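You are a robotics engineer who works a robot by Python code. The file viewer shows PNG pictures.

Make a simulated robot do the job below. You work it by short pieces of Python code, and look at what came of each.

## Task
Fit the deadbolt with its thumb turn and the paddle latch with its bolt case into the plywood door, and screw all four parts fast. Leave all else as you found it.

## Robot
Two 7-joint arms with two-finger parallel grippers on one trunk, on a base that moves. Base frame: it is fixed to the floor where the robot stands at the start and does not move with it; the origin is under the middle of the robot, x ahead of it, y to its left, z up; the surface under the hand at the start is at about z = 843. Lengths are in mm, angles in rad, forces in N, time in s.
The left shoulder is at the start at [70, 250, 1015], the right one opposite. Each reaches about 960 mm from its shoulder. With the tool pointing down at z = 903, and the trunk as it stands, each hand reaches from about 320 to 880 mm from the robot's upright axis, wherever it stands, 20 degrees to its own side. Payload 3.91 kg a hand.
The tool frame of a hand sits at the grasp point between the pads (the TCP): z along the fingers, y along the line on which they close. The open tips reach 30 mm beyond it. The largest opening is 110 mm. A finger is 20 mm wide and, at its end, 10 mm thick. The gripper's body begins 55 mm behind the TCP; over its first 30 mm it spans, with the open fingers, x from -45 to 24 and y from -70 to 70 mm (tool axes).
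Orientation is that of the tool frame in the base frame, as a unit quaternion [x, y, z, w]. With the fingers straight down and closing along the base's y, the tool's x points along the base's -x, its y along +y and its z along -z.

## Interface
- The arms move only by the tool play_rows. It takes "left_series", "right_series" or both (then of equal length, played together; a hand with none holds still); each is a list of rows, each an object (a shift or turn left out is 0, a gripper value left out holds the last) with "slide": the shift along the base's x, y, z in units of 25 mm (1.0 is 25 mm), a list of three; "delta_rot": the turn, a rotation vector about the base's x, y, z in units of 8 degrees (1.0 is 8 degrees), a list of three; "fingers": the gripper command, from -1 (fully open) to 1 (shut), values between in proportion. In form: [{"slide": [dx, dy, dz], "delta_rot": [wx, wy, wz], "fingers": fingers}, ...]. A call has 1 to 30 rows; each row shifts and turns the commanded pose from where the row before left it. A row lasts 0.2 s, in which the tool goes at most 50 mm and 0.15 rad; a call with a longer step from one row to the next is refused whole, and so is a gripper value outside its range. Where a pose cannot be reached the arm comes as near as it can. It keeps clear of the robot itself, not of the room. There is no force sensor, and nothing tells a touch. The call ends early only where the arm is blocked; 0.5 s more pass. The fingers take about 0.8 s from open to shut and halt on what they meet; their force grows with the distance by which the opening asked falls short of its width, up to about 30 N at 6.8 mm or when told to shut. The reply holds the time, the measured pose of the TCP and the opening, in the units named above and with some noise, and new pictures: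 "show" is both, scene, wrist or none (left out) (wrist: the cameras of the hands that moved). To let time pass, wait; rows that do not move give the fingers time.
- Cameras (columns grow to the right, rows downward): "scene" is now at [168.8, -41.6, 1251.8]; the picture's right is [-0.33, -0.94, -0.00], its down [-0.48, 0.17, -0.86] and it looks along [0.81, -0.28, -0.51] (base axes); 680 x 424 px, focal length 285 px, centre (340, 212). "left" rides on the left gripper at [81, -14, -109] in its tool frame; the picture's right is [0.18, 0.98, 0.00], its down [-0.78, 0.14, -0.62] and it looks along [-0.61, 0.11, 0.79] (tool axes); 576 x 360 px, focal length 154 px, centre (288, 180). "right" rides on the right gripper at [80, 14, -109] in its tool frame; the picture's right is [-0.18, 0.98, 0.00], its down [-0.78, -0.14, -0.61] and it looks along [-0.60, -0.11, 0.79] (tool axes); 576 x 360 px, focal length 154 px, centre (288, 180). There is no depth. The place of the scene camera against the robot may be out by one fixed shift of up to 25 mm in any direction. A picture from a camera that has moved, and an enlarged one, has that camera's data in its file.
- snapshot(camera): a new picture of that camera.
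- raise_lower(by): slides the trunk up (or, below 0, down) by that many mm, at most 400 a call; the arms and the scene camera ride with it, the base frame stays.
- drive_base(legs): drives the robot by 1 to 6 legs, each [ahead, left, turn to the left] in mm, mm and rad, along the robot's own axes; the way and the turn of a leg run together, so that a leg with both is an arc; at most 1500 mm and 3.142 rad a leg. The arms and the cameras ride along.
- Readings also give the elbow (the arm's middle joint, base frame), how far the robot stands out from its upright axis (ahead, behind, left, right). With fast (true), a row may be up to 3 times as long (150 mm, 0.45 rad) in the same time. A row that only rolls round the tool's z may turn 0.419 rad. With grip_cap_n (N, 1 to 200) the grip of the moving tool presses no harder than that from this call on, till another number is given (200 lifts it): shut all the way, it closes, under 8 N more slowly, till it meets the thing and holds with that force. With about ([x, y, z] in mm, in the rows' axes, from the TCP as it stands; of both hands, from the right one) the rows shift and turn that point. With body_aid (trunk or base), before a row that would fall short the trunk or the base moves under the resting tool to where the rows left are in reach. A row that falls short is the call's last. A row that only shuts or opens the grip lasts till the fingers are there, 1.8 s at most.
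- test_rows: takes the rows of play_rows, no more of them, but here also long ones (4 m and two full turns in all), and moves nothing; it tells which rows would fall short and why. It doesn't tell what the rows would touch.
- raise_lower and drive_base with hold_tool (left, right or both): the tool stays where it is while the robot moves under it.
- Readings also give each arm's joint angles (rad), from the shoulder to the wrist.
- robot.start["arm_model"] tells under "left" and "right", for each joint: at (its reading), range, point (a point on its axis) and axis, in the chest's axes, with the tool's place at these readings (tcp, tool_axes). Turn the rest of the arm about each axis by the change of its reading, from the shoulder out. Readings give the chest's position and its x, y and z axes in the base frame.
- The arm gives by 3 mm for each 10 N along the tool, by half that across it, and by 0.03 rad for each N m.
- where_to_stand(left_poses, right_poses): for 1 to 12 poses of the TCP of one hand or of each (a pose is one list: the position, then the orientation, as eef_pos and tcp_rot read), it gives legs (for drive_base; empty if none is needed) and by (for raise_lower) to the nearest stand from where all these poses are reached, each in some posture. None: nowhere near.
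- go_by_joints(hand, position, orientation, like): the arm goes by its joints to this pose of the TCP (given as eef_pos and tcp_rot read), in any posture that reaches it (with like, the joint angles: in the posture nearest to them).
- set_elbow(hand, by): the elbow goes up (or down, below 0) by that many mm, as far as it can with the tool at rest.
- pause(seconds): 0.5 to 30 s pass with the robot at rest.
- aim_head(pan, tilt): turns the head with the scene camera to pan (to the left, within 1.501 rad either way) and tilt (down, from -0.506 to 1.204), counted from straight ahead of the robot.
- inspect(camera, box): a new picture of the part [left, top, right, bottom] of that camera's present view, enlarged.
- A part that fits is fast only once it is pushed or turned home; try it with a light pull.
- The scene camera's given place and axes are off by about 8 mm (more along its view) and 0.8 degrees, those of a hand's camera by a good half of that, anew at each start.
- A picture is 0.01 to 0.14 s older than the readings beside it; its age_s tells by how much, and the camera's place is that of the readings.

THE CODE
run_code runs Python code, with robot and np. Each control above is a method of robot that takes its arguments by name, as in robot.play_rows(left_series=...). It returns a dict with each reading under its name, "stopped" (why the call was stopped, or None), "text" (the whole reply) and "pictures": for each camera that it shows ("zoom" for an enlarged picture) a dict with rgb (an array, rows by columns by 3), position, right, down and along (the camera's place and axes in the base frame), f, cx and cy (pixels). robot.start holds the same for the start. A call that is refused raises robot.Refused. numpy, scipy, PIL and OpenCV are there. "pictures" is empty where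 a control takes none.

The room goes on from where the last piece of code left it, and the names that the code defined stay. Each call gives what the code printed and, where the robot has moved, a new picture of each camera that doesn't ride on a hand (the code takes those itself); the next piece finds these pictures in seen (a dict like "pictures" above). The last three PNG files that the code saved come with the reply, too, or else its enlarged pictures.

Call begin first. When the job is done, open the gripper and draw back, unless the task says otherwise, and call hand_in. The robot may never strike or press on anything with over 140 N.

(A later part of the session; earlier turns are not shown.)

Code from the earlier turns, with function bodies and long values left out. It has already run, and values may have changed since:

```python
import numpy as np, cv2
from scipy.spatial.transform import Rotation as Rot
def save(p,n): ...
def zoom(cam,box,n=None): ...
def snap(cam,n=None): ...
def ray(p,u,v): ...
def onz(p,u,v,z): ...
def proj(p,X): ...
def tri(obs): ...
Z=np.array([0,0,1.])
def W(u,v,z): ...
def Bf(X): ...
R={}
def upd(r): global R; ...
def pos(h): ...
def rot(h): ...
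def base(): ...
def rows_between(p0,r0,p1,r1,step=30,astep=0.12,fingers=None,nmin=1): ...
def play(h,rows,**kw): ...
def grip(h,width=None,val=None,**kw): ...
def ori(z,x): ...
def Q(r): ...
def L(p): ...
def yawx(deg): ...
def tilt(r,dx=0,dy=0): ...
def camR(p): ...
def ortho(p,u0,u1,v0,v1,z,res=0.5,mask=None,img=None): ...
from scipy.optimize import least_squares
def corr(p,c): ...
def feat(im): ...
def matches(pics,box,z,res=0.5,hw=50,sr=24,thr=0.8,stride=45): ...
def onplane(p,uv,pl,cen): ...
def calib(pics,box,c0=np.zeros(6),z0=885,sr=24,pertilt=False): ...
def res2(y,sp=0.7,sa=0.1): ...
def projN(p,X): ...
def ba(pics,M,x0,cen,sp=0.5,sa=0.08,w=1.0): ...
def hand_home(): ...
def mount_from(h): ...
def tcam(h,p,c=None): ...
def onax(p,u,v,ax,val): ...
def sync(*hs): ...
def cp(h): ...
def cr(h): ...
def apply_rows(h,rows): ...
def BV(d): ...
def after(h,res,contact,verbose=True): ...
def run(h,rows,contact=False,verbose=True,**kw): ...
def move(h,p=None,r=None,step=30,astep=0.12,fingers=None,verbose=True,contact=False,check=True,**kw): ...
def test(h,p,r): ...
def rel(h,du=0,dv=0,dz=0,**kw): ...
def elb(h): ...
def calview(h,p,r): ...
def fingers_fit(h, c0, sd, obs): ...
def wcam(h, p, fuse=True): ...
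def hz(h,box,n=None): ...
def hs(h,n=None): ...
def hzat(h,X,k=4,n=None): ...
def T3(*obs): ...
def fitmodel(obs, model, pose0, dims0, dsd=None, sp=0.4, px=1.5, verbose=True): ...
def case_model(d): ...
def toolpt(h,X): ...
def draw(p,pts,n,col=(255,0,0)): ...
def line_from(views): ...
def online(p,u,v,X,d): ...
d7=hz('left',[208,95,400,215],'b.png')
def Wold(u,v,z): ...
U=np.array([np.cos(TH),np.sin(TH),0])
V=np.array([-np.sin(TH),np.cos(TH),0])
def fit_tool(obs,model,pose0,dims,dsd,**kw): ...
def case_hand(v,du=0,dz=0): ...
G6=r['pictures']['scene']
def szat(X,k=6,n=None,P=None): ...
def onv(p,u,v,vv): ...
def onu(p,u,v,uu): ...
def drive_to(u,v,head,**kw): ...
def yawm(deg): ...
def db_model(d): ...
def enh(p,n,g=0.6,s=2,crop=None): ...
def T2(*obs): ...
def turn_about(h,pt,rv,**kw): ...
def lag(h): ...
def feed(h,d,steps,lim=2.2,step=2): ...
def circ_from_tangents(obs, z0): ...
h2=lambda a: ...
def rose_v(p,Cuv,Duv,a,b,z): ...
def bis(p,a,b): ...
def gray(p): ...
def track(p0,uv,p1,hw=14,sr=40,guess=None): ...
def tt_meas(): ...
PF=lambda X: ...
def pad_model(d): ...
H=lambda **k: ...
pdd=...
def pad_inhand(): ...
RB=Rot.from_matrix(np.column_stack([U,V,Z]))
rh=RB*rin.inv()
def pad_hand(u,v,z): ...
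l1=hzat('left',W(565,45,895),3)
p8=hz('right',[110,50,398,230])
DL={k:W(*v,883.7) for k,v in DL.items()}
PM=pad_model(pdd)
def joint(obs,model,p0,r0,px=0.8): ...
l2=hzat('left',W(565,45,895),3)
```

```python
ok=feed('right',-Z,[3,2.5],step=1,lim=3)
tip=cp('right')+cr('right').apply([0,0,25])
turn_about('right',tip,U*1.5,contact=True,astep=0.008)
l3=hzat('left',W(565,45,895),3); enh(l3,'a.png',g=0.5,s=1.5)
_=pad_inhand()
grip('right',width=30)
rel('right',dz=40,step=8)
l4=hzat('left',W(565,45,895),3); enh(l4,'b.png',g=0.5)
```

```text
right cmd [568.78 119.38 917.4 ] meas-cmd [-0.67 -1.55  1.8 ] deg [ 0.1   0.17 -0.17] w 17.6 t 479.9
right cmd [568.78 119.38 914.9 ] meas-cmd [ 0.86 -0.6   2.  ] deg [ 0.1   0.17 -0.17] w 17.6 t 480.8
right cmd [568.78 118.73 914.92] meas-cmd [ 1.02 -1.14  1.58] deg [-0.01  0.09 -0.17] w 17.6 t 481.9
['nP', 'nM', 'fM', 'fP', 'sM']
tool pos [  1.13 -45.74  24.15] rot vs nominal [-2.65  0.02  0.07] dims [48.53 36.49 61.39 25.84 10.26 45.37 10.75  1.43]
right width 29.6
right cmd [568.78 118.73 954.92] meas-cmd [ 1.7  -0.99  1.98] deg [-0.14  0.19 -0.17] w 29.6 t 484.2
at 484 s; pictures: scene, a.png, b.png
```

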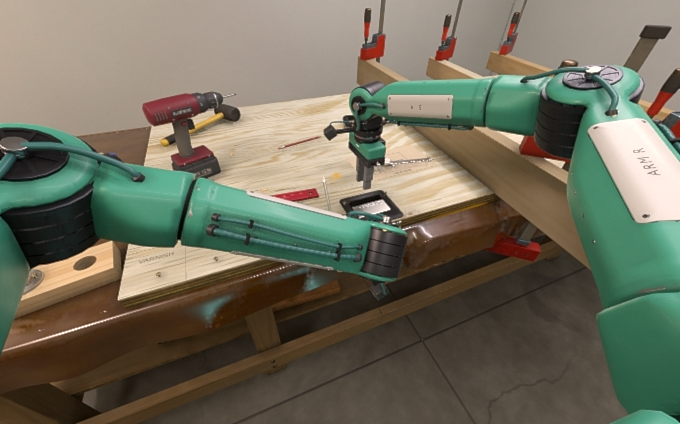

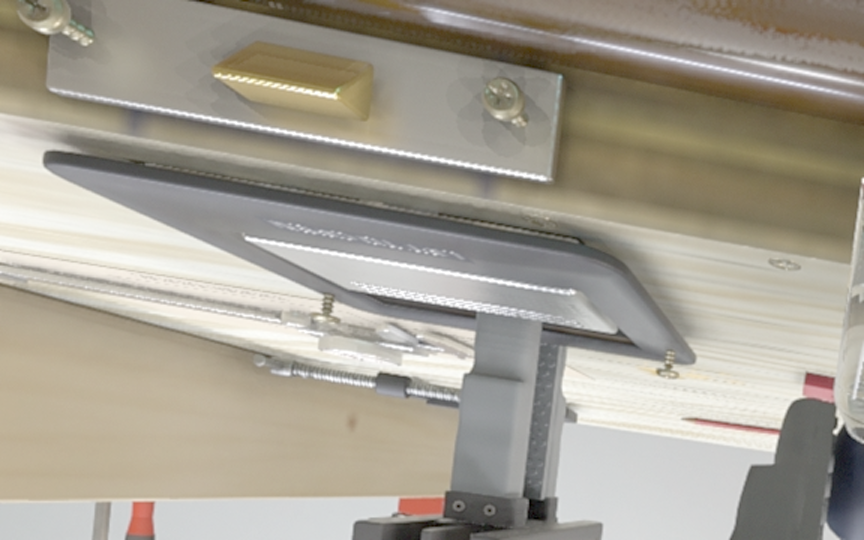

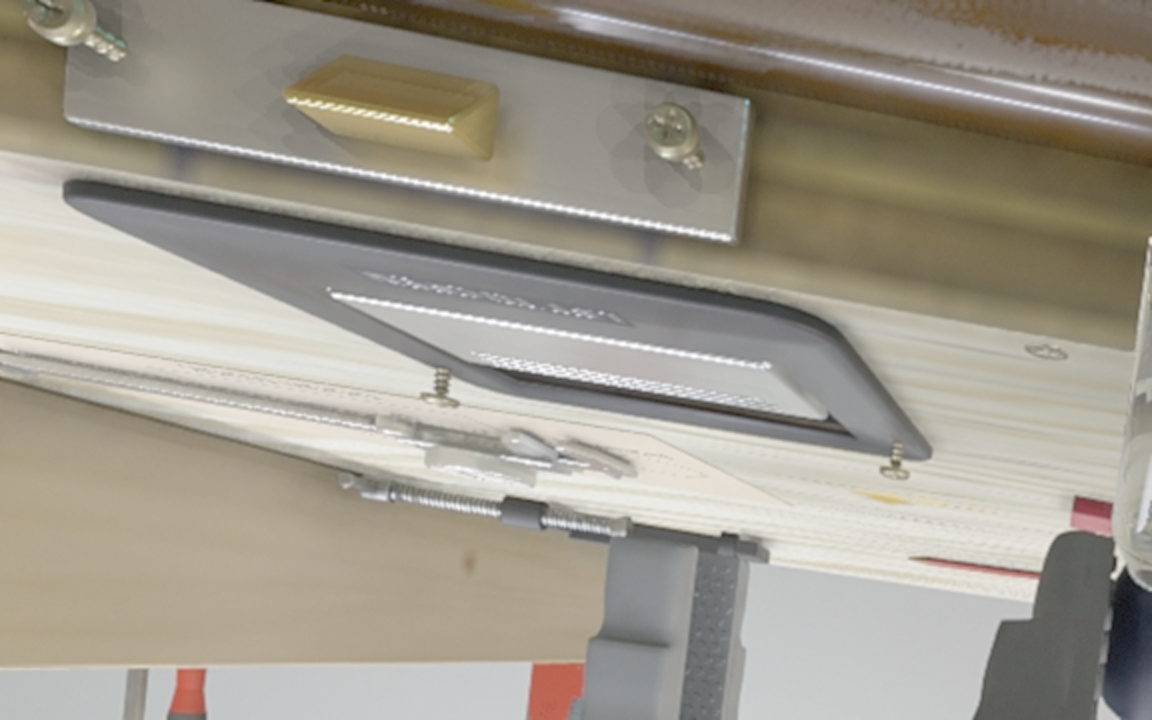

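```python
move('left',W(300,-130,1030),ori(-Z,-V))
move('left',W(100,-170,1100),ori(-Z,-V))
move('right',W(570,100,1000),ori(-Z,-V),fingers=-1)
move('right',W(570,85,985),ori(-Z,-V))
q1=hzat('right',W(560,50,885),2.4); enh(q1,'a.png',g=0.6)
move('right',W(413,72,960),ori(-Z,-V))
q2=hzat('right',W(399,25,885),4); enh(q2,'b.png',g=0.7)
```

```text
left cmd [ 300. -130. 1030.] meas-cmd [-0.87 -0.56  1.6 ] deg [ 0.09 -0.07  0.08] w 25.8 t 486.8
left cmd [ 100. -170. 1100.] meas-cmd [-1.36 -1.47 -0.4 ] deg [ 0.09 -0.07  0.08] w 25.8 t 489.5
right cmd [ 570.  100. 1000.] meas-cmd [ 0.42 -1.72  1.5 ] deg [-0.18  0.14 -0.08] w 109.4 t 492.8
right cmd [570.  85. 985.] meas-cmd [ 1.78 -1.47  1.2 ] deg [-0.27  0.22 -0.17] w 109.4 t 494.2
right cmd [413.  72. 960.] meas-cmd [ 1.23 -2.35  0.6 ] deg [-0.23 -0.11 -0.08] w 109.4 t 495.9
at 496 s; pictures: scene, a.png, b.png
```

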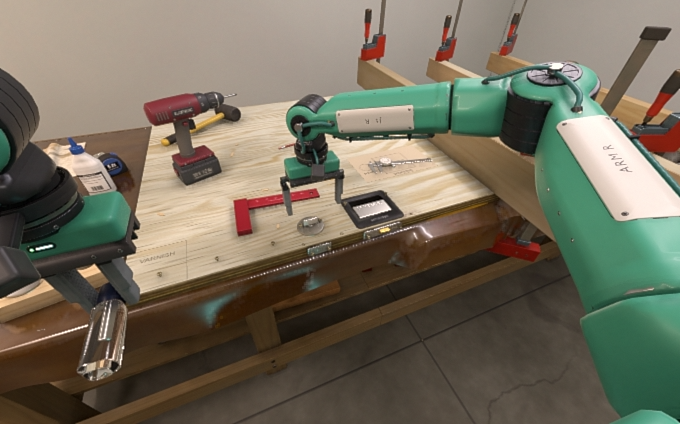

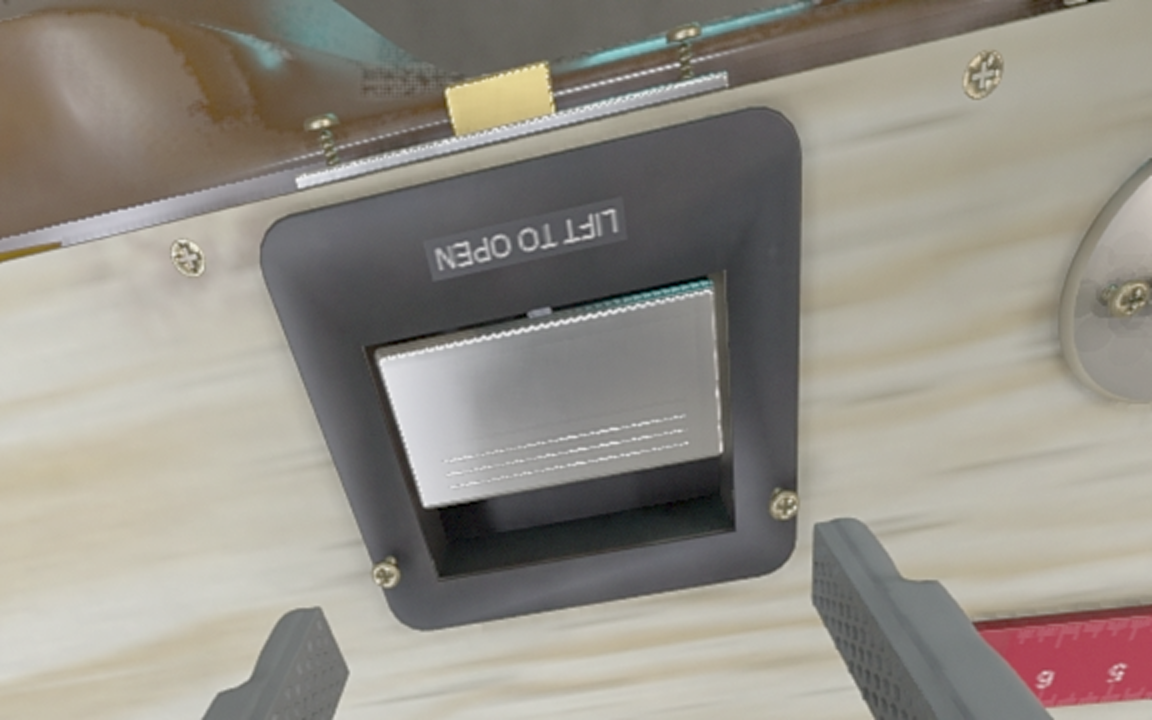

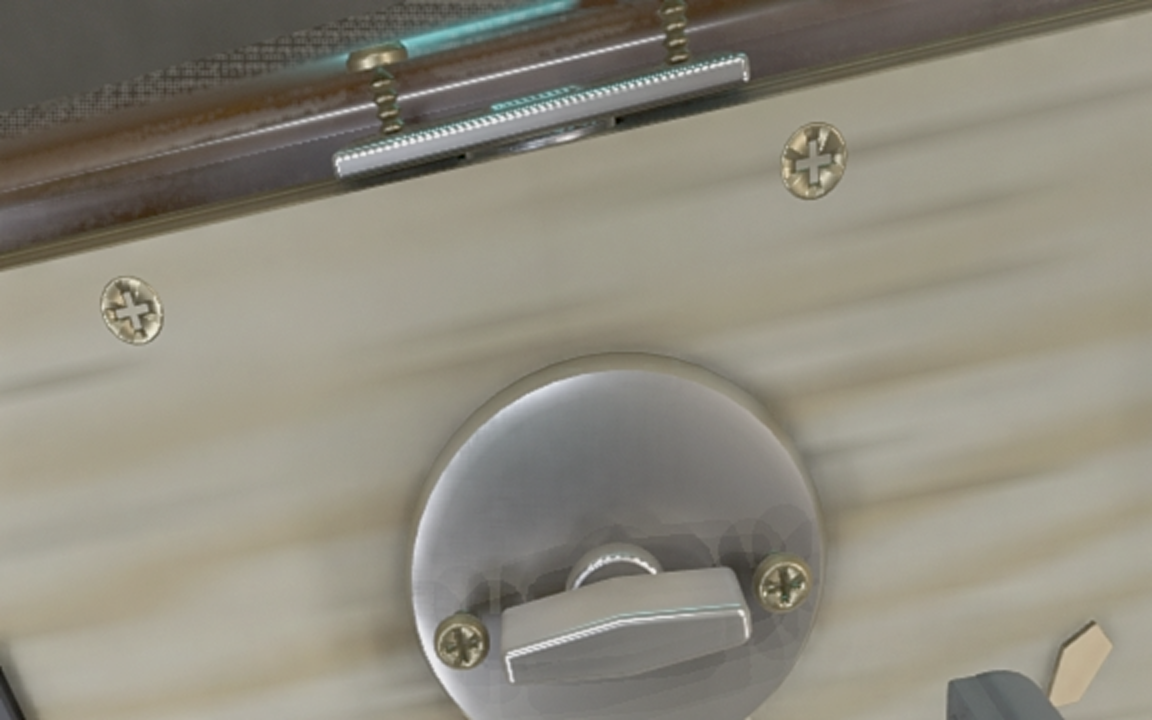

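```python
print([Bf(onz(q1,*h2(uv),887.3)) for uv in [(362,347),(726,270),(735,530),(440,578)]],[Bf(onz(q1,*h2(uv),883.7)) for uv in [(187,257),(983,74)]])
print('C,D',[Bf(onz(q2,*h2(uv),883.7)) for uv in [(131,311),(813,161)]],'plate',[Bf(onz(q2,*h2(uv),877.5)) for uv in [(340,178),(749,81)]],'edge',[Bf(onz(q2,*h2(uv),883.7)) for uv in [(2,270),(1150,10)]])
move('right',W(399,-34,950),ori(-Z,-V),fingers=1-2*1/110)
move('right',W(399,-30,886),step=10)
for v in (-19,-14,-12,-10.5):
    move('right',W(399,v,886),step=1.5,contact=True)
move('right',W(399,-30,886),step=5)
move('right',W(399,-34,960),fingers=-1)
move('right',W(413,72,960))
q3=hzat('right',W(399,25,885),4); enh(q3,'a.png',g=0.7)
```

```text
[array([616.5 ,  34.37, 887.3 ]), array([518.97,  34.24, 887.3 ]), array([519.55, 107.26, 887.3 ]), array([615.55, 106.28, 887.3 ])] [array([654.17,   6.24, 883.7 ]), array([458.91,   6.25, 883.7 ])]
C,D [array([460.84,   6.87, 883.7 ]), array([365.36,   6.78, 883.7 ])] plate [array([428.32,  -2.6 , 877.5 ]), array([372.17,  -3.05, 877.5 ])] edge [array([476.48,  -1.29, 883.7 ]), array([323.36,  -1.41, 883.7 ])]
right cmd [399. -34. 950.] meas-cmd [-1.93 -1.49  0.4 ] deg [0.23 0.11 0.24] w 0.0 t 497.2
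right cmd [399. -30. 886.] meas-cmd [-0.29 -0.32  0.1 ] deg [0.19 0.09 0.19] w 0.0 t 499.0
right cmd [399. -19. 886.] meas-cmd [-1.36  1.13  1.  ] deg [0.15 0.07 0.16] w 0.0 t 500.9
right cmd [399. -14. 886.] meas-cmd [-0.4 -1.2  2.2] deg [-0.08 -0.04  0.08] w 0.0 t 501.9
right cmd [399. -12. 886.] meas-cmd [-0.44 -3.01  2.1 ] deg [-0.24 -0.06  0.08] w 0.0 t 502.4
right cmd [399.  -10.5 886. ] meas-cmd [-0.47 -4.41  2.2 ] deg [-0.57 -0.09  0.08] w 0.0 t 502.8
right cmd [399. -30. 886.] meas-cmd [1.6 0.4 0.8] deg [0.13 0.23 0.08] w 0.0 t 503.9
right cmd [399. -34. 960.] meas-cmd [-0.2 -0.5  2.8] deg [0.19 0.11 0.07] w 109.8 t 505.1
right cmd [413.  72. 960.] meas-cmd [-0.3  -1.86  1.2 ] deg [-0.01  0.07  0.05] w 109.8 t 506.4
at 506 s; pictures: scene, a.png
```

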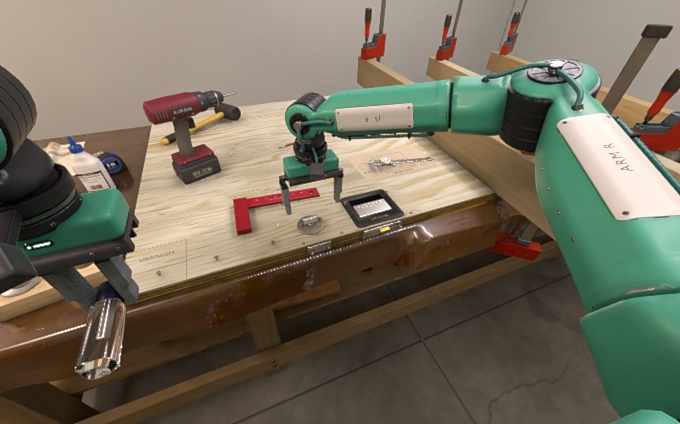

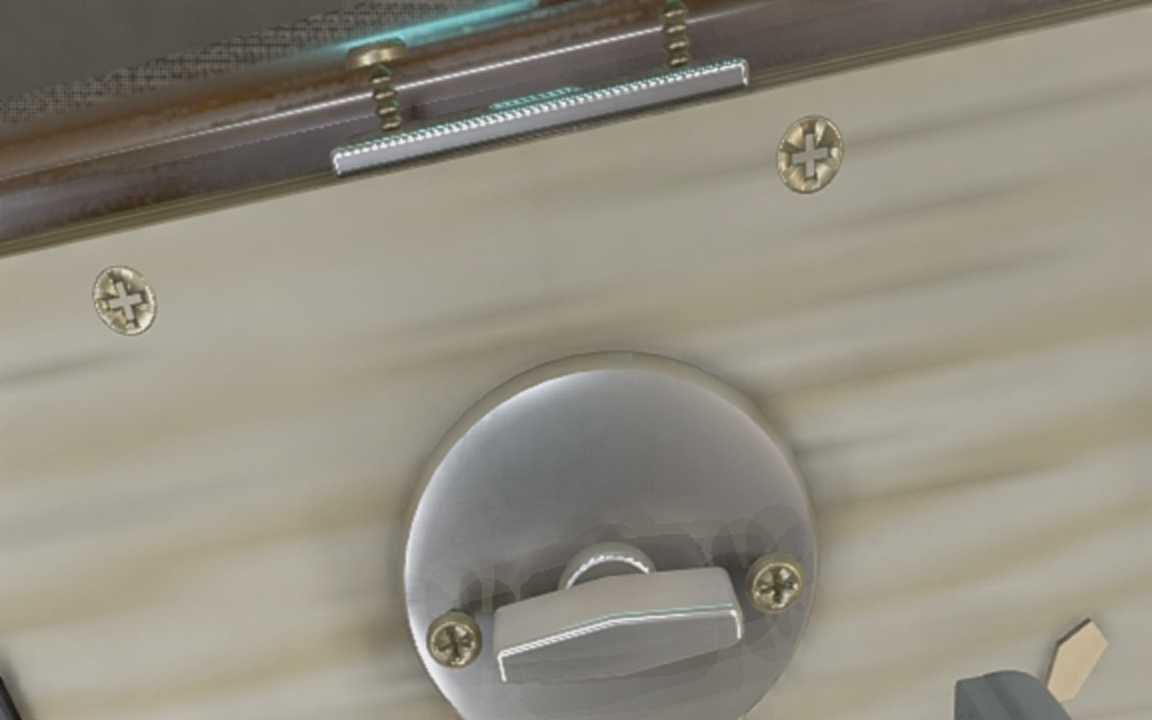

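```python
move('right',W(485,64,950),ori(-Z,-V),fingers=1-2*1/110)
move('right',W(485,64,914.3),step=8)
r0=hz('right',[110,70,398,250]); enh(r0,'a.png',g=0.6)
```

```text
right cmd [485.  64. 950.] meas-cmd [0.08 0.79 0.8 ] deg [-0.02  0.16  0.24] w 0.0 t 507.6
right cmd [485.   64.  914.3] meas-cmd [1.34 2.09 0.9 ] deg [0.08 0.06 0.12] w 0.0 t 509.0
at 509 s; pictures: scene, a.png
```

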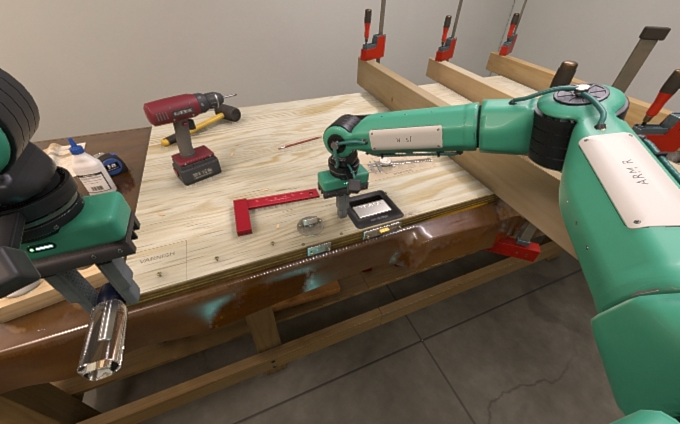

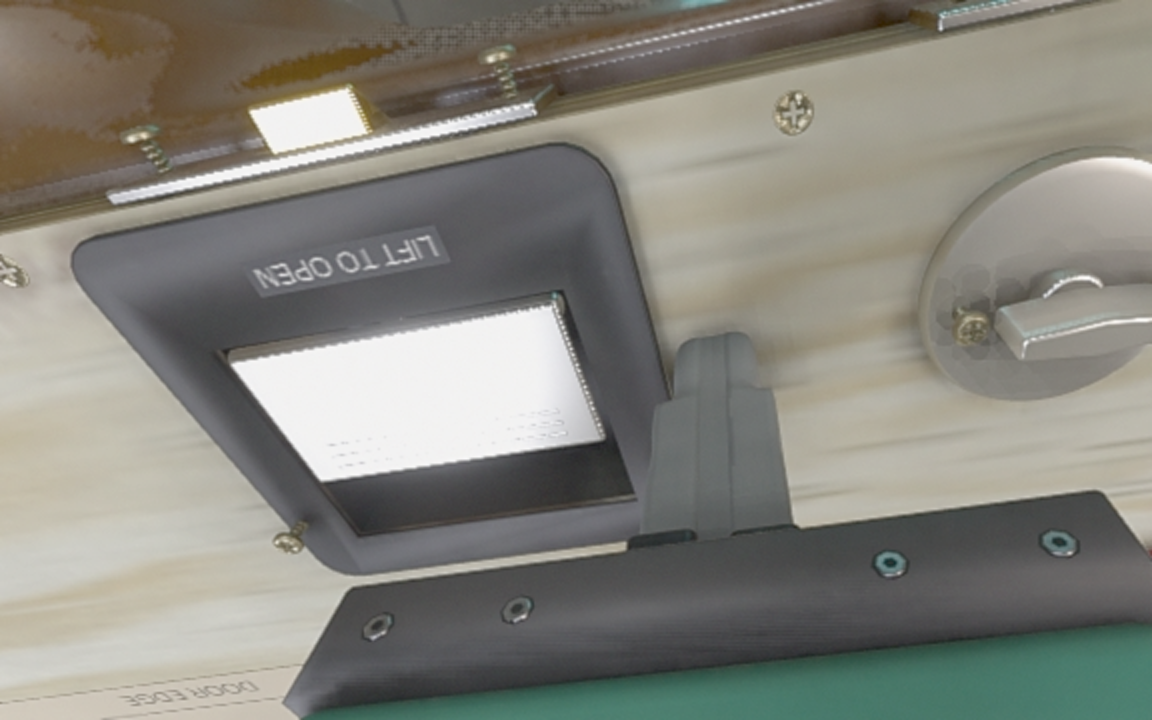

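```python
move('right',W(483,64,945))
move('right',W(483,64,945),ori(-Z,-U))
move('right',W(484,64,913.8),step=8)
r0=hz('right',[150,70,438,250]); enh(r0,'a.png',g=0.6)
```

```text
right cmd [483.  64. 945.] meas-cmd [ 0.23 -1.05 -1.8 ] deg [-0.03  0.12  0.17] w 0.0 t 509.8
right cmd [483.  64. 945.] meas-cmd [ 1.21  0.09 -0.9 ] deg [-0.11 -0.01 -0.25] w 0.0 t 513.0
right cmd [484.   64.  913.8] meas-cmd [-1.09 -0.5   0.3 ] deg [-0.09 -0.01 -0.2 ] w 0.0 t 514.1
at 514 s; pictures: scene, a.png
```

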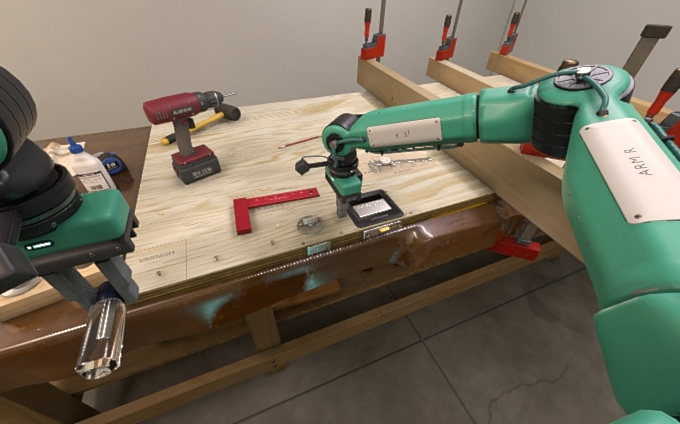

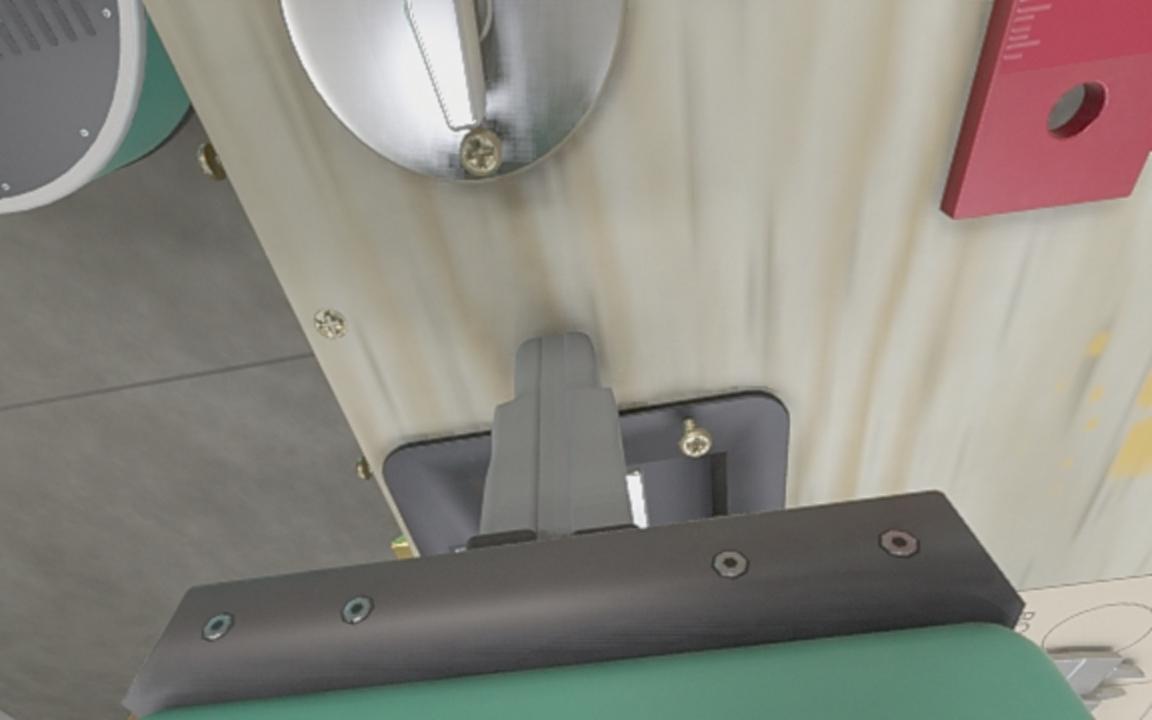

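```python
BX=[208,130,400,250]
r0=hz('right',BX); f=1.5
c_uv=np.array([(330/2/2+150-208)*3,(324/2/2+70-130)*3]); s_uv=np.array([(695/4+150-208)*3,(441/4+70-130)*3]); k_uv=np.array([(775/4+150-208)*3,(397/4+70-130)*3]); k2_uv=np.array([(393/4+150-208)*3,(452/4+70-130)*3])
def relpos(p):
    c,q1=track(r0,c_uv,p,hw=12,sr=30);s,q2=track(r0,k_uv,p,hw=16,sr=30);s2,q3=track(r0,k2_uv,p,hw=10,sr=30)
    return BV(onz(p,*s,886)-onz(p,*c,883.7)),BV(onz(p,*s2,886)-onz(p,*c,883.7)),min(q1,q2,q3)
a0,b0,_=relpos(r0)
for i,st in enumerate([3,1.5,1,1,1,1,1,1,1]):
    rel('right',du=st,step=0.75,contact=True,verbose=False)
    a,b,q=relpos(hz('right',BX)); print(Bf(cp('right')),a-a0,b-b0,round(q,2))
    if (a-a0+b-b0)[0]/2>0.9: break
rel('right',du=-5,contact=True); rel('right',dz=60)
move('right',W(570,85,985),ori(-Z,-V),fingers=-1)
q1=hzat('right',W(560,50,885),2.4); enh(q1,'a.png',g=0.6)
```

```text
[486.78  63.9  913.86] [-0.11 -0.03  0.  ] [ 0.23 -0.21  0.  ] 0.86
[488.28  63.9  913.86] [-0.15 -0.29  0.  ] [-0.16  0.26  0.  ] 0.87
[489.28  63.9  913.86] [0.18 1.42 0.  ] [0.42 0.15 0.  ] 0.91
[490.28  63.9  913.86] [-0.39 -0.03  0.  ] [0.01 0.27 0.  ] 0.85
[491.28  63.9  913.86] [-0.42 -0.1   0.  ] [ 0.16 -0.02  0.  ] 0.91
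[492.28  63.9  913.86] [-0.46 -0.28  0.  ] [-0.22  0.24  0.  ] 0.77
[493.28  63.9  913.86] [ 0.08 -0.02  0.  ] [0.   0.24 0.  ] 0.84
[494.28  63.9  913.86] [1.5  0.43 0.  ] [1.69 0.37 0.  ] 0.77
right cmd [489.28  63.9  913.86] meas-cmd [2.58 1.24 1.24] deg [-0.06 -0.12 -0.16] w 0.0 t 519.8
right cmd [489.28  63.9  973.86] meas-cmd [1.3  1.47 0.74] deg [-0.06 -0.12 -0.16] w 0.0 t 520.6
right cmd [570.  85. 985.] meas-cmd [ 1.43  0.6  -0.2 ] deg [-0.23 -0.11  0.08] w 110.1 t 523.8
at 524 s; pictures: scene, a.png
```

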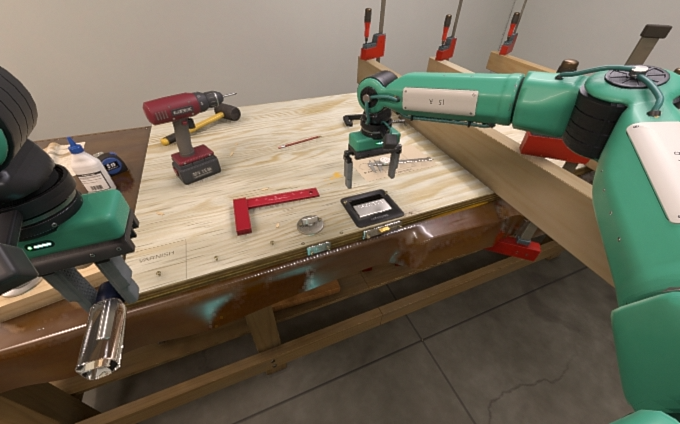

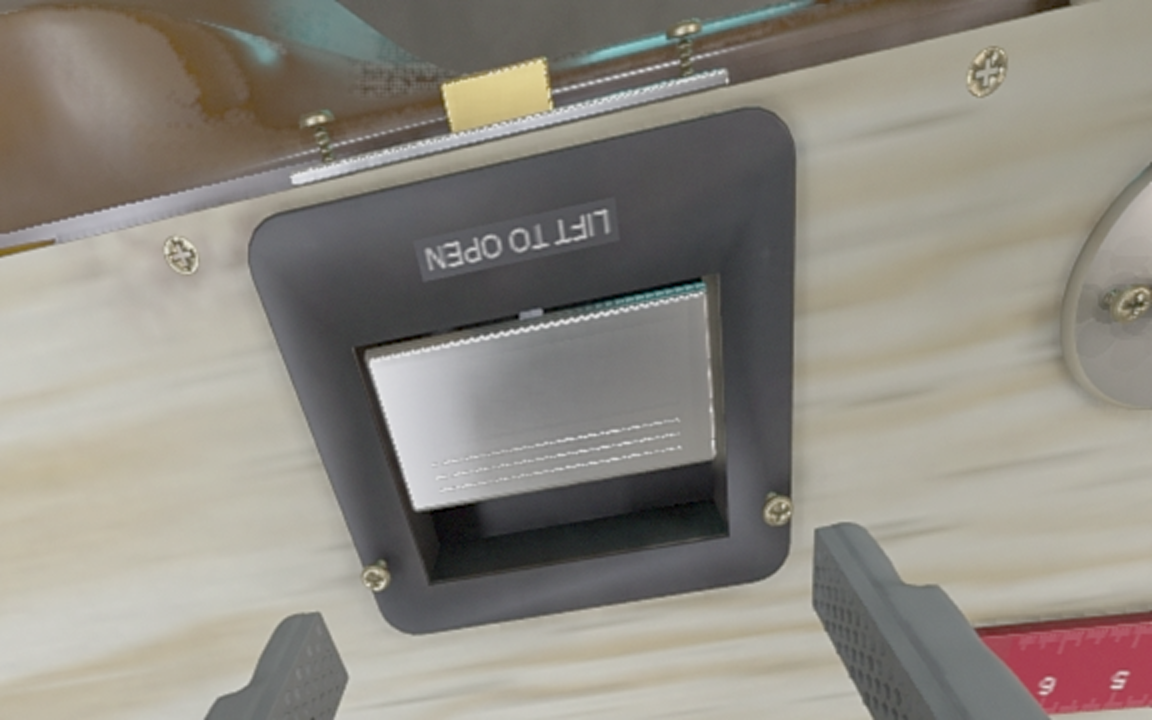

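```python
print([Bf(onz(q1,*h2(uv),887.3)) for uv in [(353,347),(719,274),(728,535),(430,584)]],[Bf(onz(q1,*h2(uv),883.7)) for uv in [(181,254),(987,71)]])
print('beam end',Bf(onz(G6,571,241,885)),Bf(onz(G6,587,229,885)))
move('right',W(500,-100,1100),ori(-Z,-V))
r=drive_to(230,-900,np.pi/2)
r=upd(robot.aim_head(pan=0,tilt=0.6)); elb('left'); elb('right'); print(Bf(pos('left')),Bf(pos('right')),Bf(R['chest position']))
```

```text
[array([619.23,  34.79, 887.3 ]), array([522.  ,  35.35, 887.3 ]), array([522.75, 108.09, 887.3 ]), array([619.44, 107.79, 887.3 ])] [array([655.6 ,   6.63, 883.7 ]), array([460.14,   6.61, 883.7 ])]
beam end [ 908.48 -376.92  885.  ] [ 977.4  -371.17  885.  ]
right cmd [ 500. -100. 1100.] meas-cmd [-1.29  2.28  0.3 ] deg [ 0.11 -0.23 -0.08] w 110.1 t 525.9
base [ 226.9  -899.13    0.  ] 1.565
left joints [1.813, 0.688, -1.421, 2.15, 1.894, -1.714, 1.494] elbow [-256.98 -516.56 1229.  ]
right joints [2.14, 0.979, -1.878, 2.004, -1.223, 1.602, -2.152] elbow [ 802.1  -626.86 1276.1 ]
[ 105.05 -466.54 1097.7 ] [ 506.53 -401.18 1100.5 ] [ 228.52 -894.79 1149.4 ]
at 530 s; pictures: scene
```

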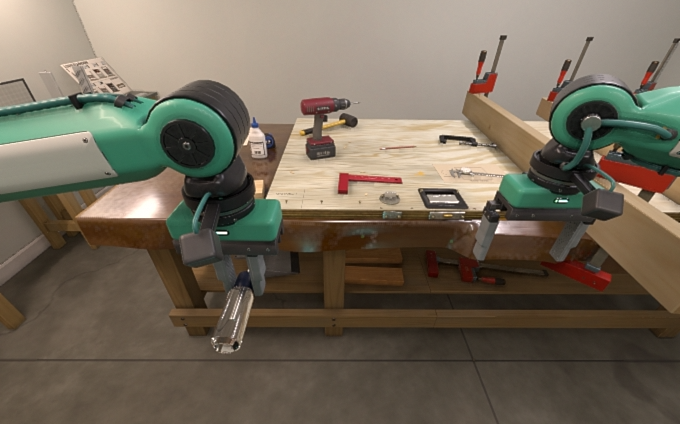

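```python
r=drive_to(200,-600,np.pi/2)
hx=yawm(50); print(BV(hx))
move('left',W(170,60,1060),ori(-Z,hx)); elb('left')
ax0=cp('left')-Z*19
for name,xd in dict(down=-Z,up=Z,a=np.cross(Z,hx),b=-np.cross(Z,hx)).items():
    print(name,BV(xd),end=' '); test('right',ax0+hx*190,ori(-hx,xd))
```

```text
base [ 200.65 -603.66    0.  ] 1.569
[ 0.77 -0.64  0.  ]
left cmd [ 170.   60. 1060.] meas-cmd [-1.47 -1.17  0.4 ] deg [ 0.11 -0.03 -0.2 ] w 25.8 t 535.0
left joints [1.742, 0.293, -1.574, 1.33, 1.716, -1.649, 1.918] elbow [-142.35 -149.34 1218.6 ]
down [ 0.  0. -1.] every row is in reach
up [0. 0. 1.] every row is in reach
a [ 0.64  0.77 -0.  ] right hand would fall short: row 11, 12, 13, 14 (row 11: joint 5, 7 at its end (1 is at the shoulder); short by 13.0 mm and 0.192 rad; another posture of the arm reaches the last pose; with body_aid the robot looks for a place from which the rows are in reach)
b [-0.64 -0.77  0.  ] every row is in reach
at 535 s; pictures: scene
```

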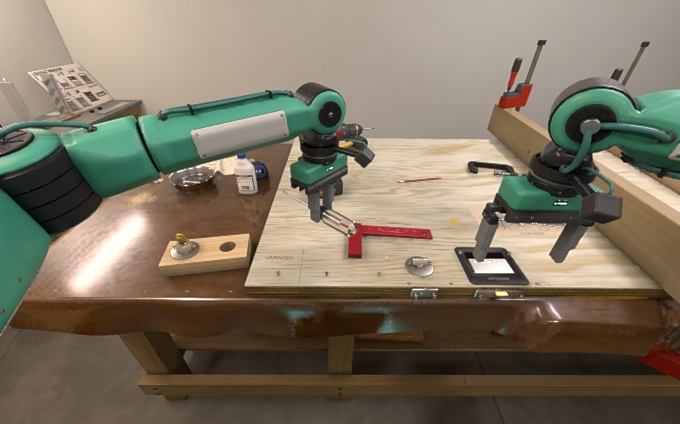

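```python
xb=-np.cross(Z,hx); rr=ori(-hx,xb)
move('right',ax0+hx*210,rr,astep=0.1); elb('right')
move('right',ax0+hx*140,rr,fingers=1-2*60/110)
h1=hzat('right',ax0+hx*40,3); enh(h1,'a.png',g=0.8); hl=hz('left',[192,20,384,140]); enh(hl,'b.png',g=0.8)
```

```text
right cmd [ 330.13  -75.57 1041.2 ] meas-cmd [-0.78  0.4   0.4 ] deg [-0.03 -0.11  0.16] w 110.1 t 539.4
right joints [0.684, 1.035, -0.908, 2.304, -2.885, 0.265, -0.677] elbow [ 790.94 -388.09  994.2 ]
right cmd [ 276.51  -30.58 1041.2 ] meas-cmd [ 0.04 -0.81  0.3 ] deg [-0.2   0.17 -0.2 ] w 60.3 t 541.0
at 541 s; pictures: scene, a.png, b.png
```

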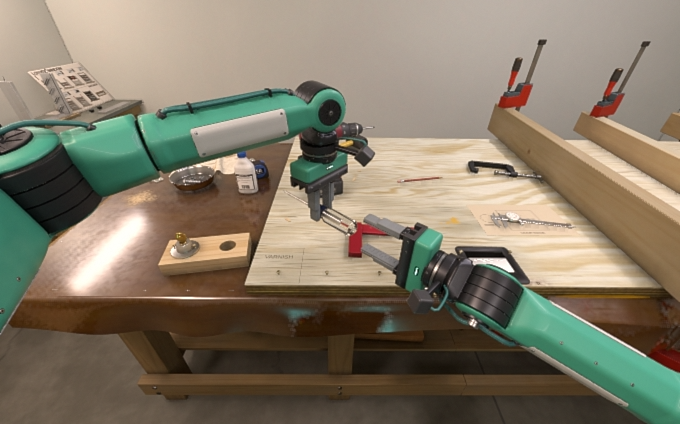

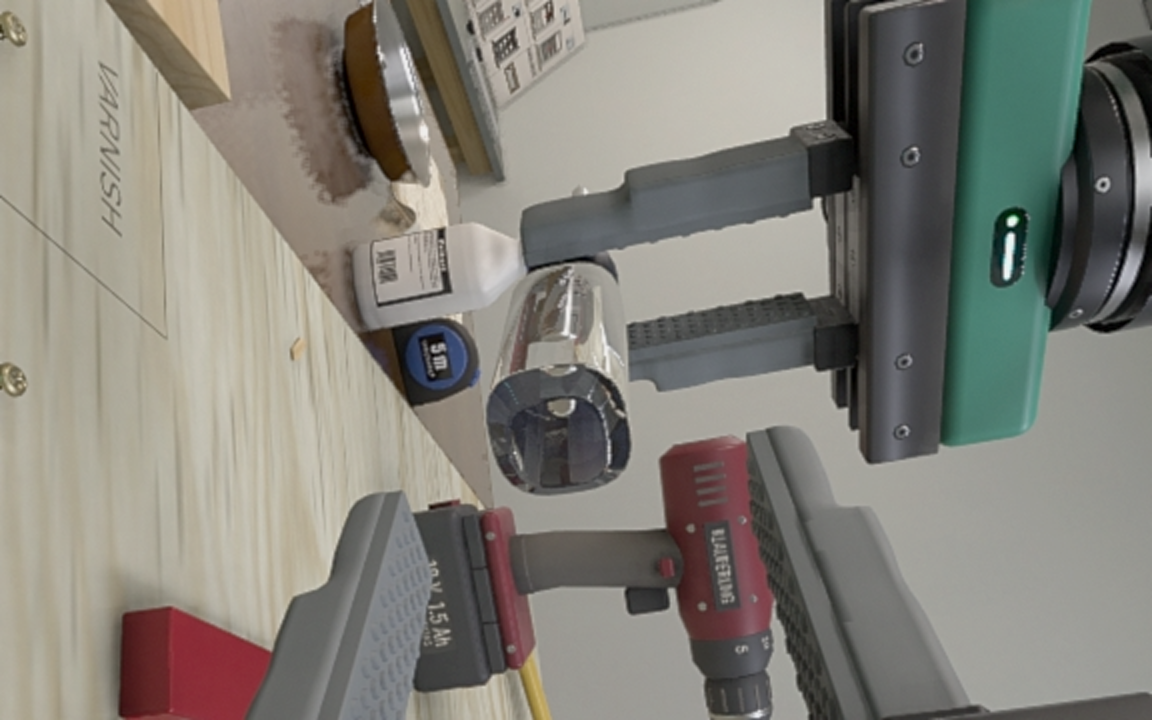

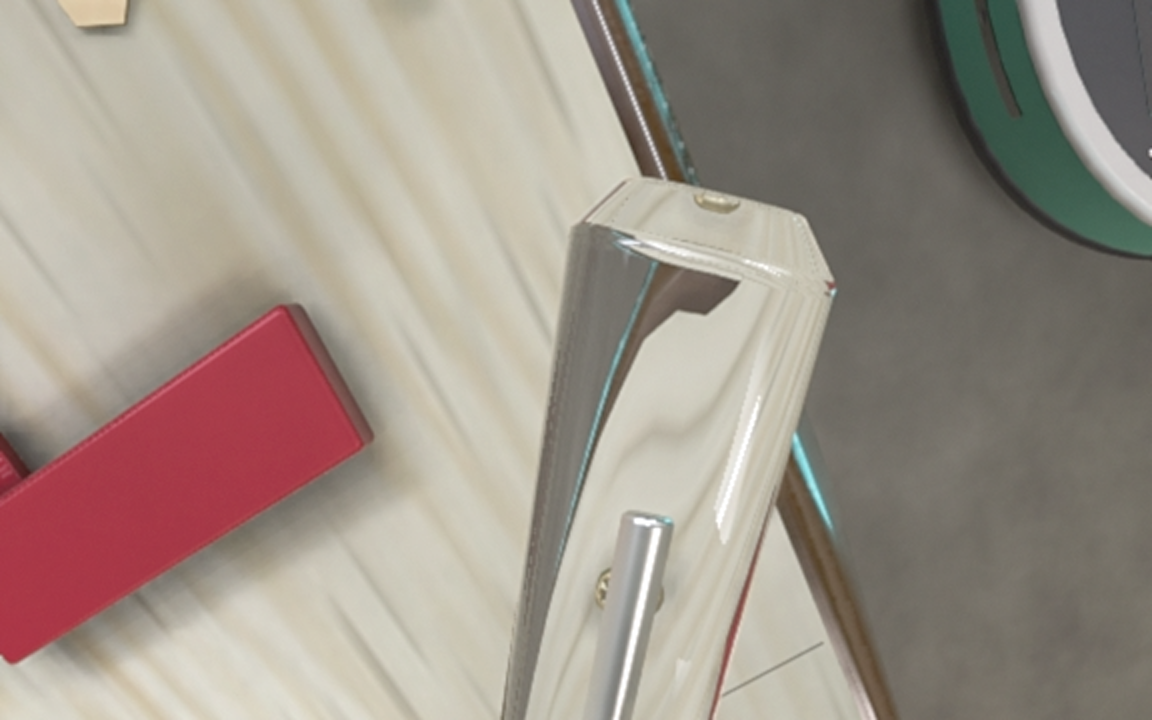

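```python
elb('right')
t=hl['tool']
a=onax(t,*bis(t,h2((571,235)),h2((834,295))),2,17); b=onax(t,*bis(t,h2((505,700)),h2((707,735))),2,18); print(a,b, onax(t,*h2((648,520)),2,17.6))
t2_=d7['tool']; print(onax(t2_,211,342,2,20),onax(t2_,224,270,2,19.5),onax(t2_,281,37,2,17.6))
butt=T2((h1,560,432),(hl,716,200)); print('butt in left tool',toolpt('left',butt),'in right tool',toolpt('right',butt))
```

```text
right joints [0.716, 0.799, -0.883, 2.182, -2.71, 0.382, -0.935] elbow [ 729.69 -334.16  937.7 ]
[80.27 -0.37 17.  ] [28.56 -0.25 18.  ] [54.74 -0.34 17.6 ]
[-61.91   0.18  20.  ] [-23.37  -0.74  19.5 ] [54.52  0.98 17.6 ]
[ 233.59    1.84 1036.95] [1.22, 1.22]
butt in left tool [86.3   2.62 23.21] in right tool [ 2.61 -4.36 53.9 ]
at 541 s; pictures: none, as the robot has not moved
```

```python
print(onax(h1['tool'],*h2((560,430)),2,54),onax(h1['tool'],*h2((560,430)),2,51))
move('right',ax0+hx*95,rr,step=10); elb('right')
h1=hz('right',[200,95,392,215]); enh(h1,'a.png',g=0.8); hl=hz('left',[192,20,384,140]); enh(hl,'b.png',g=0.8)
```

```text
[ 4.65 -3.18 54.  ] [ 6.11 -2.89 51.  ]
right cmd [ 242.04   -1.65 1041.2 ] meas-cmd [-1.41  0.42 -0.2 ] deg [-0.33  0.08 -0.2 ] w 60.3 t 542.5
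right joints [0.707, 0.634, -0.827, 2.084, -2.599, 0.45, -1.134] elbow [ 679.39 -309.89  907.5 ]
at 542 s; pictures: scene, a.png, b.png
```

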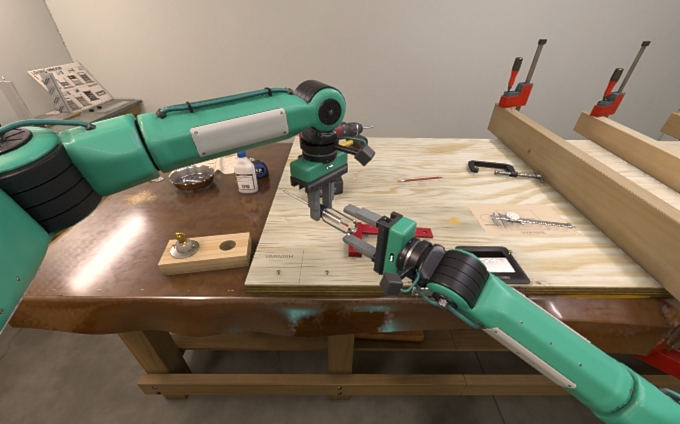

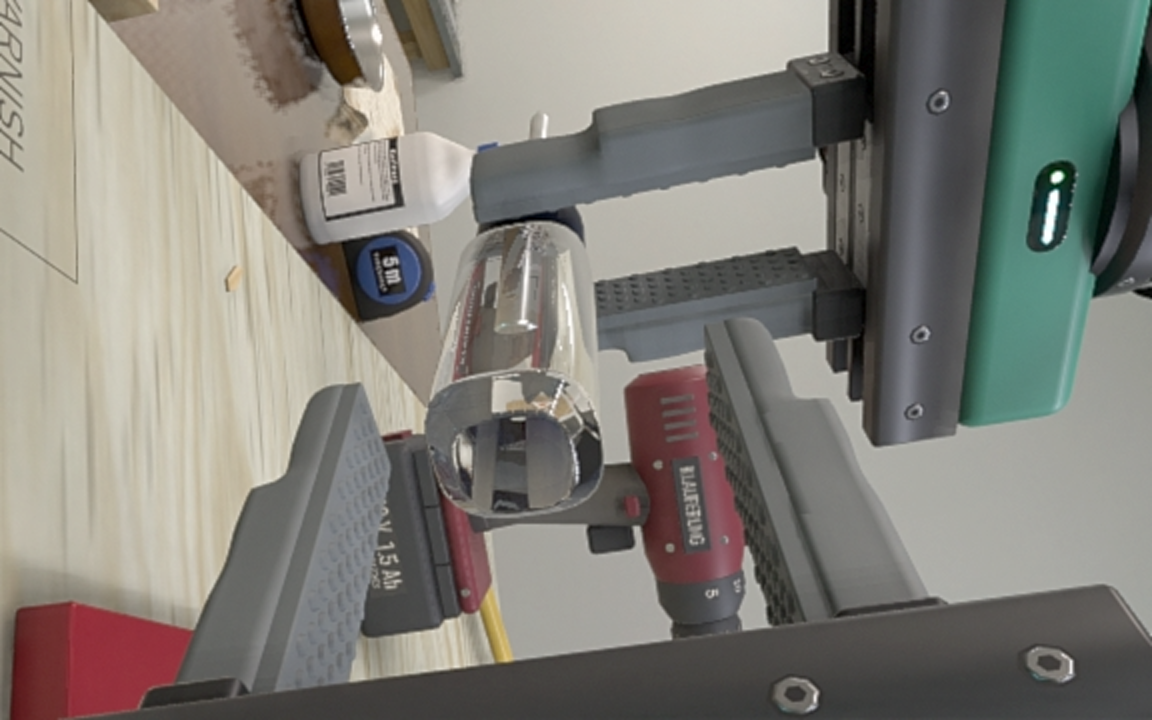

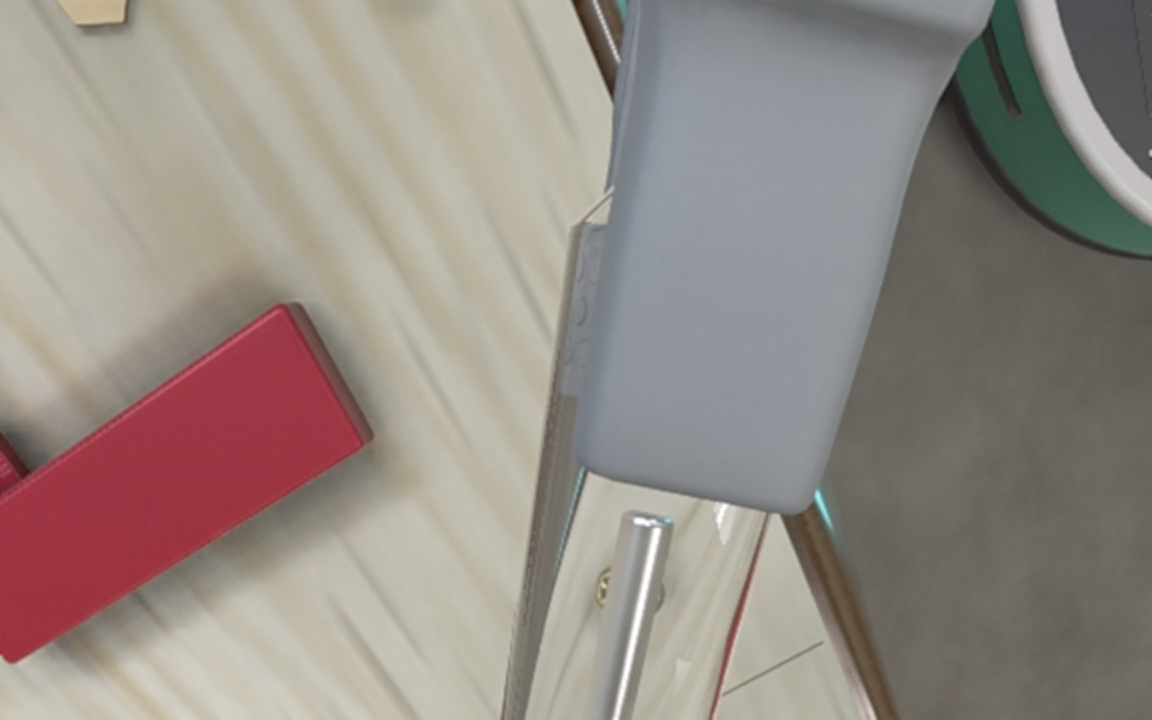

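```python
print('finger in left tool',onax(hl['tool'],*bis(hl['tool'],h2((578,430)),h2((824,468))),2,-15),onax(hl['tool'],*bis(hl['tool'],h2((618,150)),h2((902,195))),2,-15))
t=h1['tool']
print('butt',onax(t,*bis(t,h2((425,437)),h2((603,447))),0,0),'front',onax(t,*bis(t,h2((470,245)),h2((590,250))),0,0),'tip',onax(t,*h2((540,113)),0,0),'collar',onax(t,*h2((532,215)),0,0))
```

```text
finger in left tool [ 67.65  -0.79 -15.  ] [ 86.16  -1.26 -15.  ]
butt [ 0.   -4.59 17.74] front [ -0.    -1.26 102.89] tip [  0.     2.96 220.15] collar [  0.    -0.6  124.63]
at 542 s; pictures: none, as the robot has not moved
```

```python
rr2=cr('right')*Rot.from_rotvec([np.radians(-2.1),0,0])
p0=cp('right')+cr('right').apply([0.7,-5.15,0])
move('right',p0,rr2,contact=True)
move('right',p0+rr2.apply([0,0,50]),rr2,step=8,contact=True); elb('right')
h2_=hz('right',[200,95,392,215]); enh(h2_,'a.png',g=0.8,s=1.5)
HAND=dict(left=(cp('left'),cr('left')),right=(cp('right'),cr('right')),base=base())
grip('right',val=1); upd(robot.pause(seconds=0.5)); print(lag('right'),lag('left'),R['right_width'],R['left_width'])
hl=hz('left',[192,40,384,160]); enh(hl,'b.png',g=0.8,s=1.5)
```

```text
right cmd [ 241.23   -2.09 1036.  ] meas-cmd [-0.29  0.82  1.  ] deg [ 0.17 -0.09 -0.15] w 60.3 t 543.0
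right cmd [ 202.99   30.06 1037.8 ] meas-cmd [-2.09  1.31  0.9 ] deg [ 0.17 -0.09 -0.15] w 60.3 t 545.0
right joints [0.703, 0.473, -0.799, 1.953, -2.573, 0.438, -1.276] elbow [ 624.87 -289.3   881.4 ]
right width 27.7
[-2.07  1.21  0.5 ] [-1.62 -0.78  0.6 ] 27.7 25.8
at 546 s; pictures: scene, a.png, b.png
```

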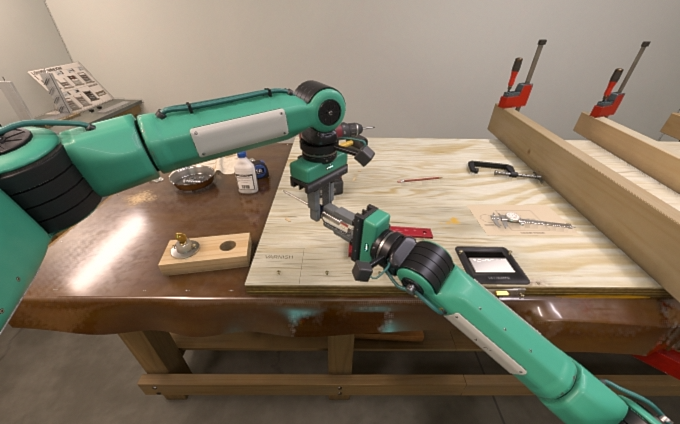

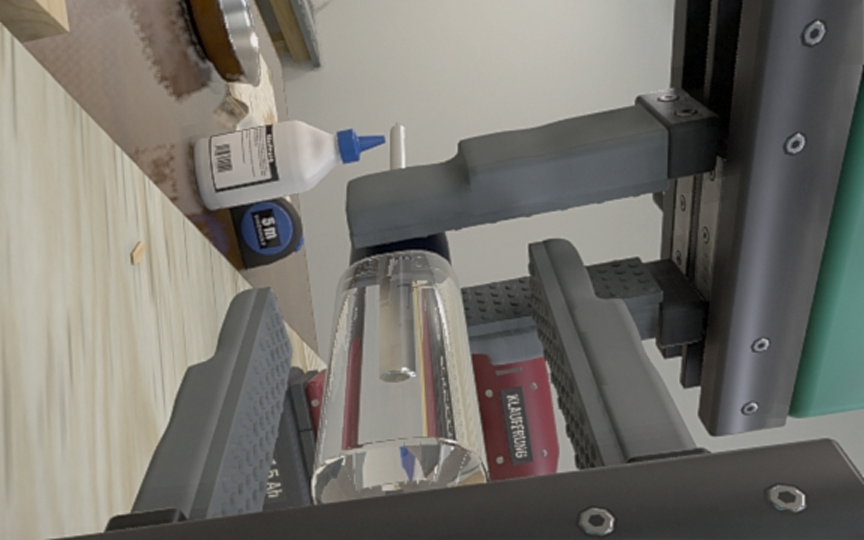

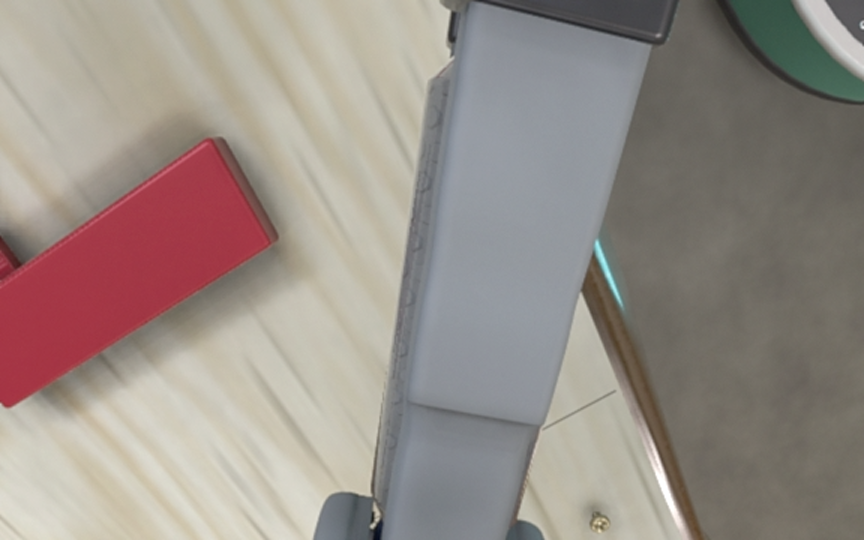

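```python
grip('left',width=60)
rel('left',dz=50,step=12)
tipg=cp('right')+cr('right').apply([0,0,164]); print(Bf(tipg))
move('left',tipg+Z*70-hx*60,ori(-Z,hx),fingers=-1); elb('left')
s1=hz('right',[240,110,336,170]); enh(s1,'a.png',g=0.8,s=1.5)
s2=hzat('left',tipg+hx*10,6); enh(s2,'b.png',g=0.8,s=1.5)
```

```text
left width 59.8
left cmd [ 169.26   59.41 1110.2 ] meas-cmd [0.33 0.16 0.9 ] deg [-0.19 -0.07 -0.25] w 59.8 t 548.2
[  77.53  135.53 1043.7 ]
left cmd [  31.57  174.1  1113.7 ] meas-cmd [ 0.42  0.68 -1.5 ] deg [-0.25 -0.06 -0.1 ] w 110.1 t 550.0
left joints [1.789, 0.29, -1.574, 0.826, 1.686, -1.754, 1.421] elbow [-141.19 -148.58 1237.8 ]
at 550 s; pictures: scene, a.png, b.png
```

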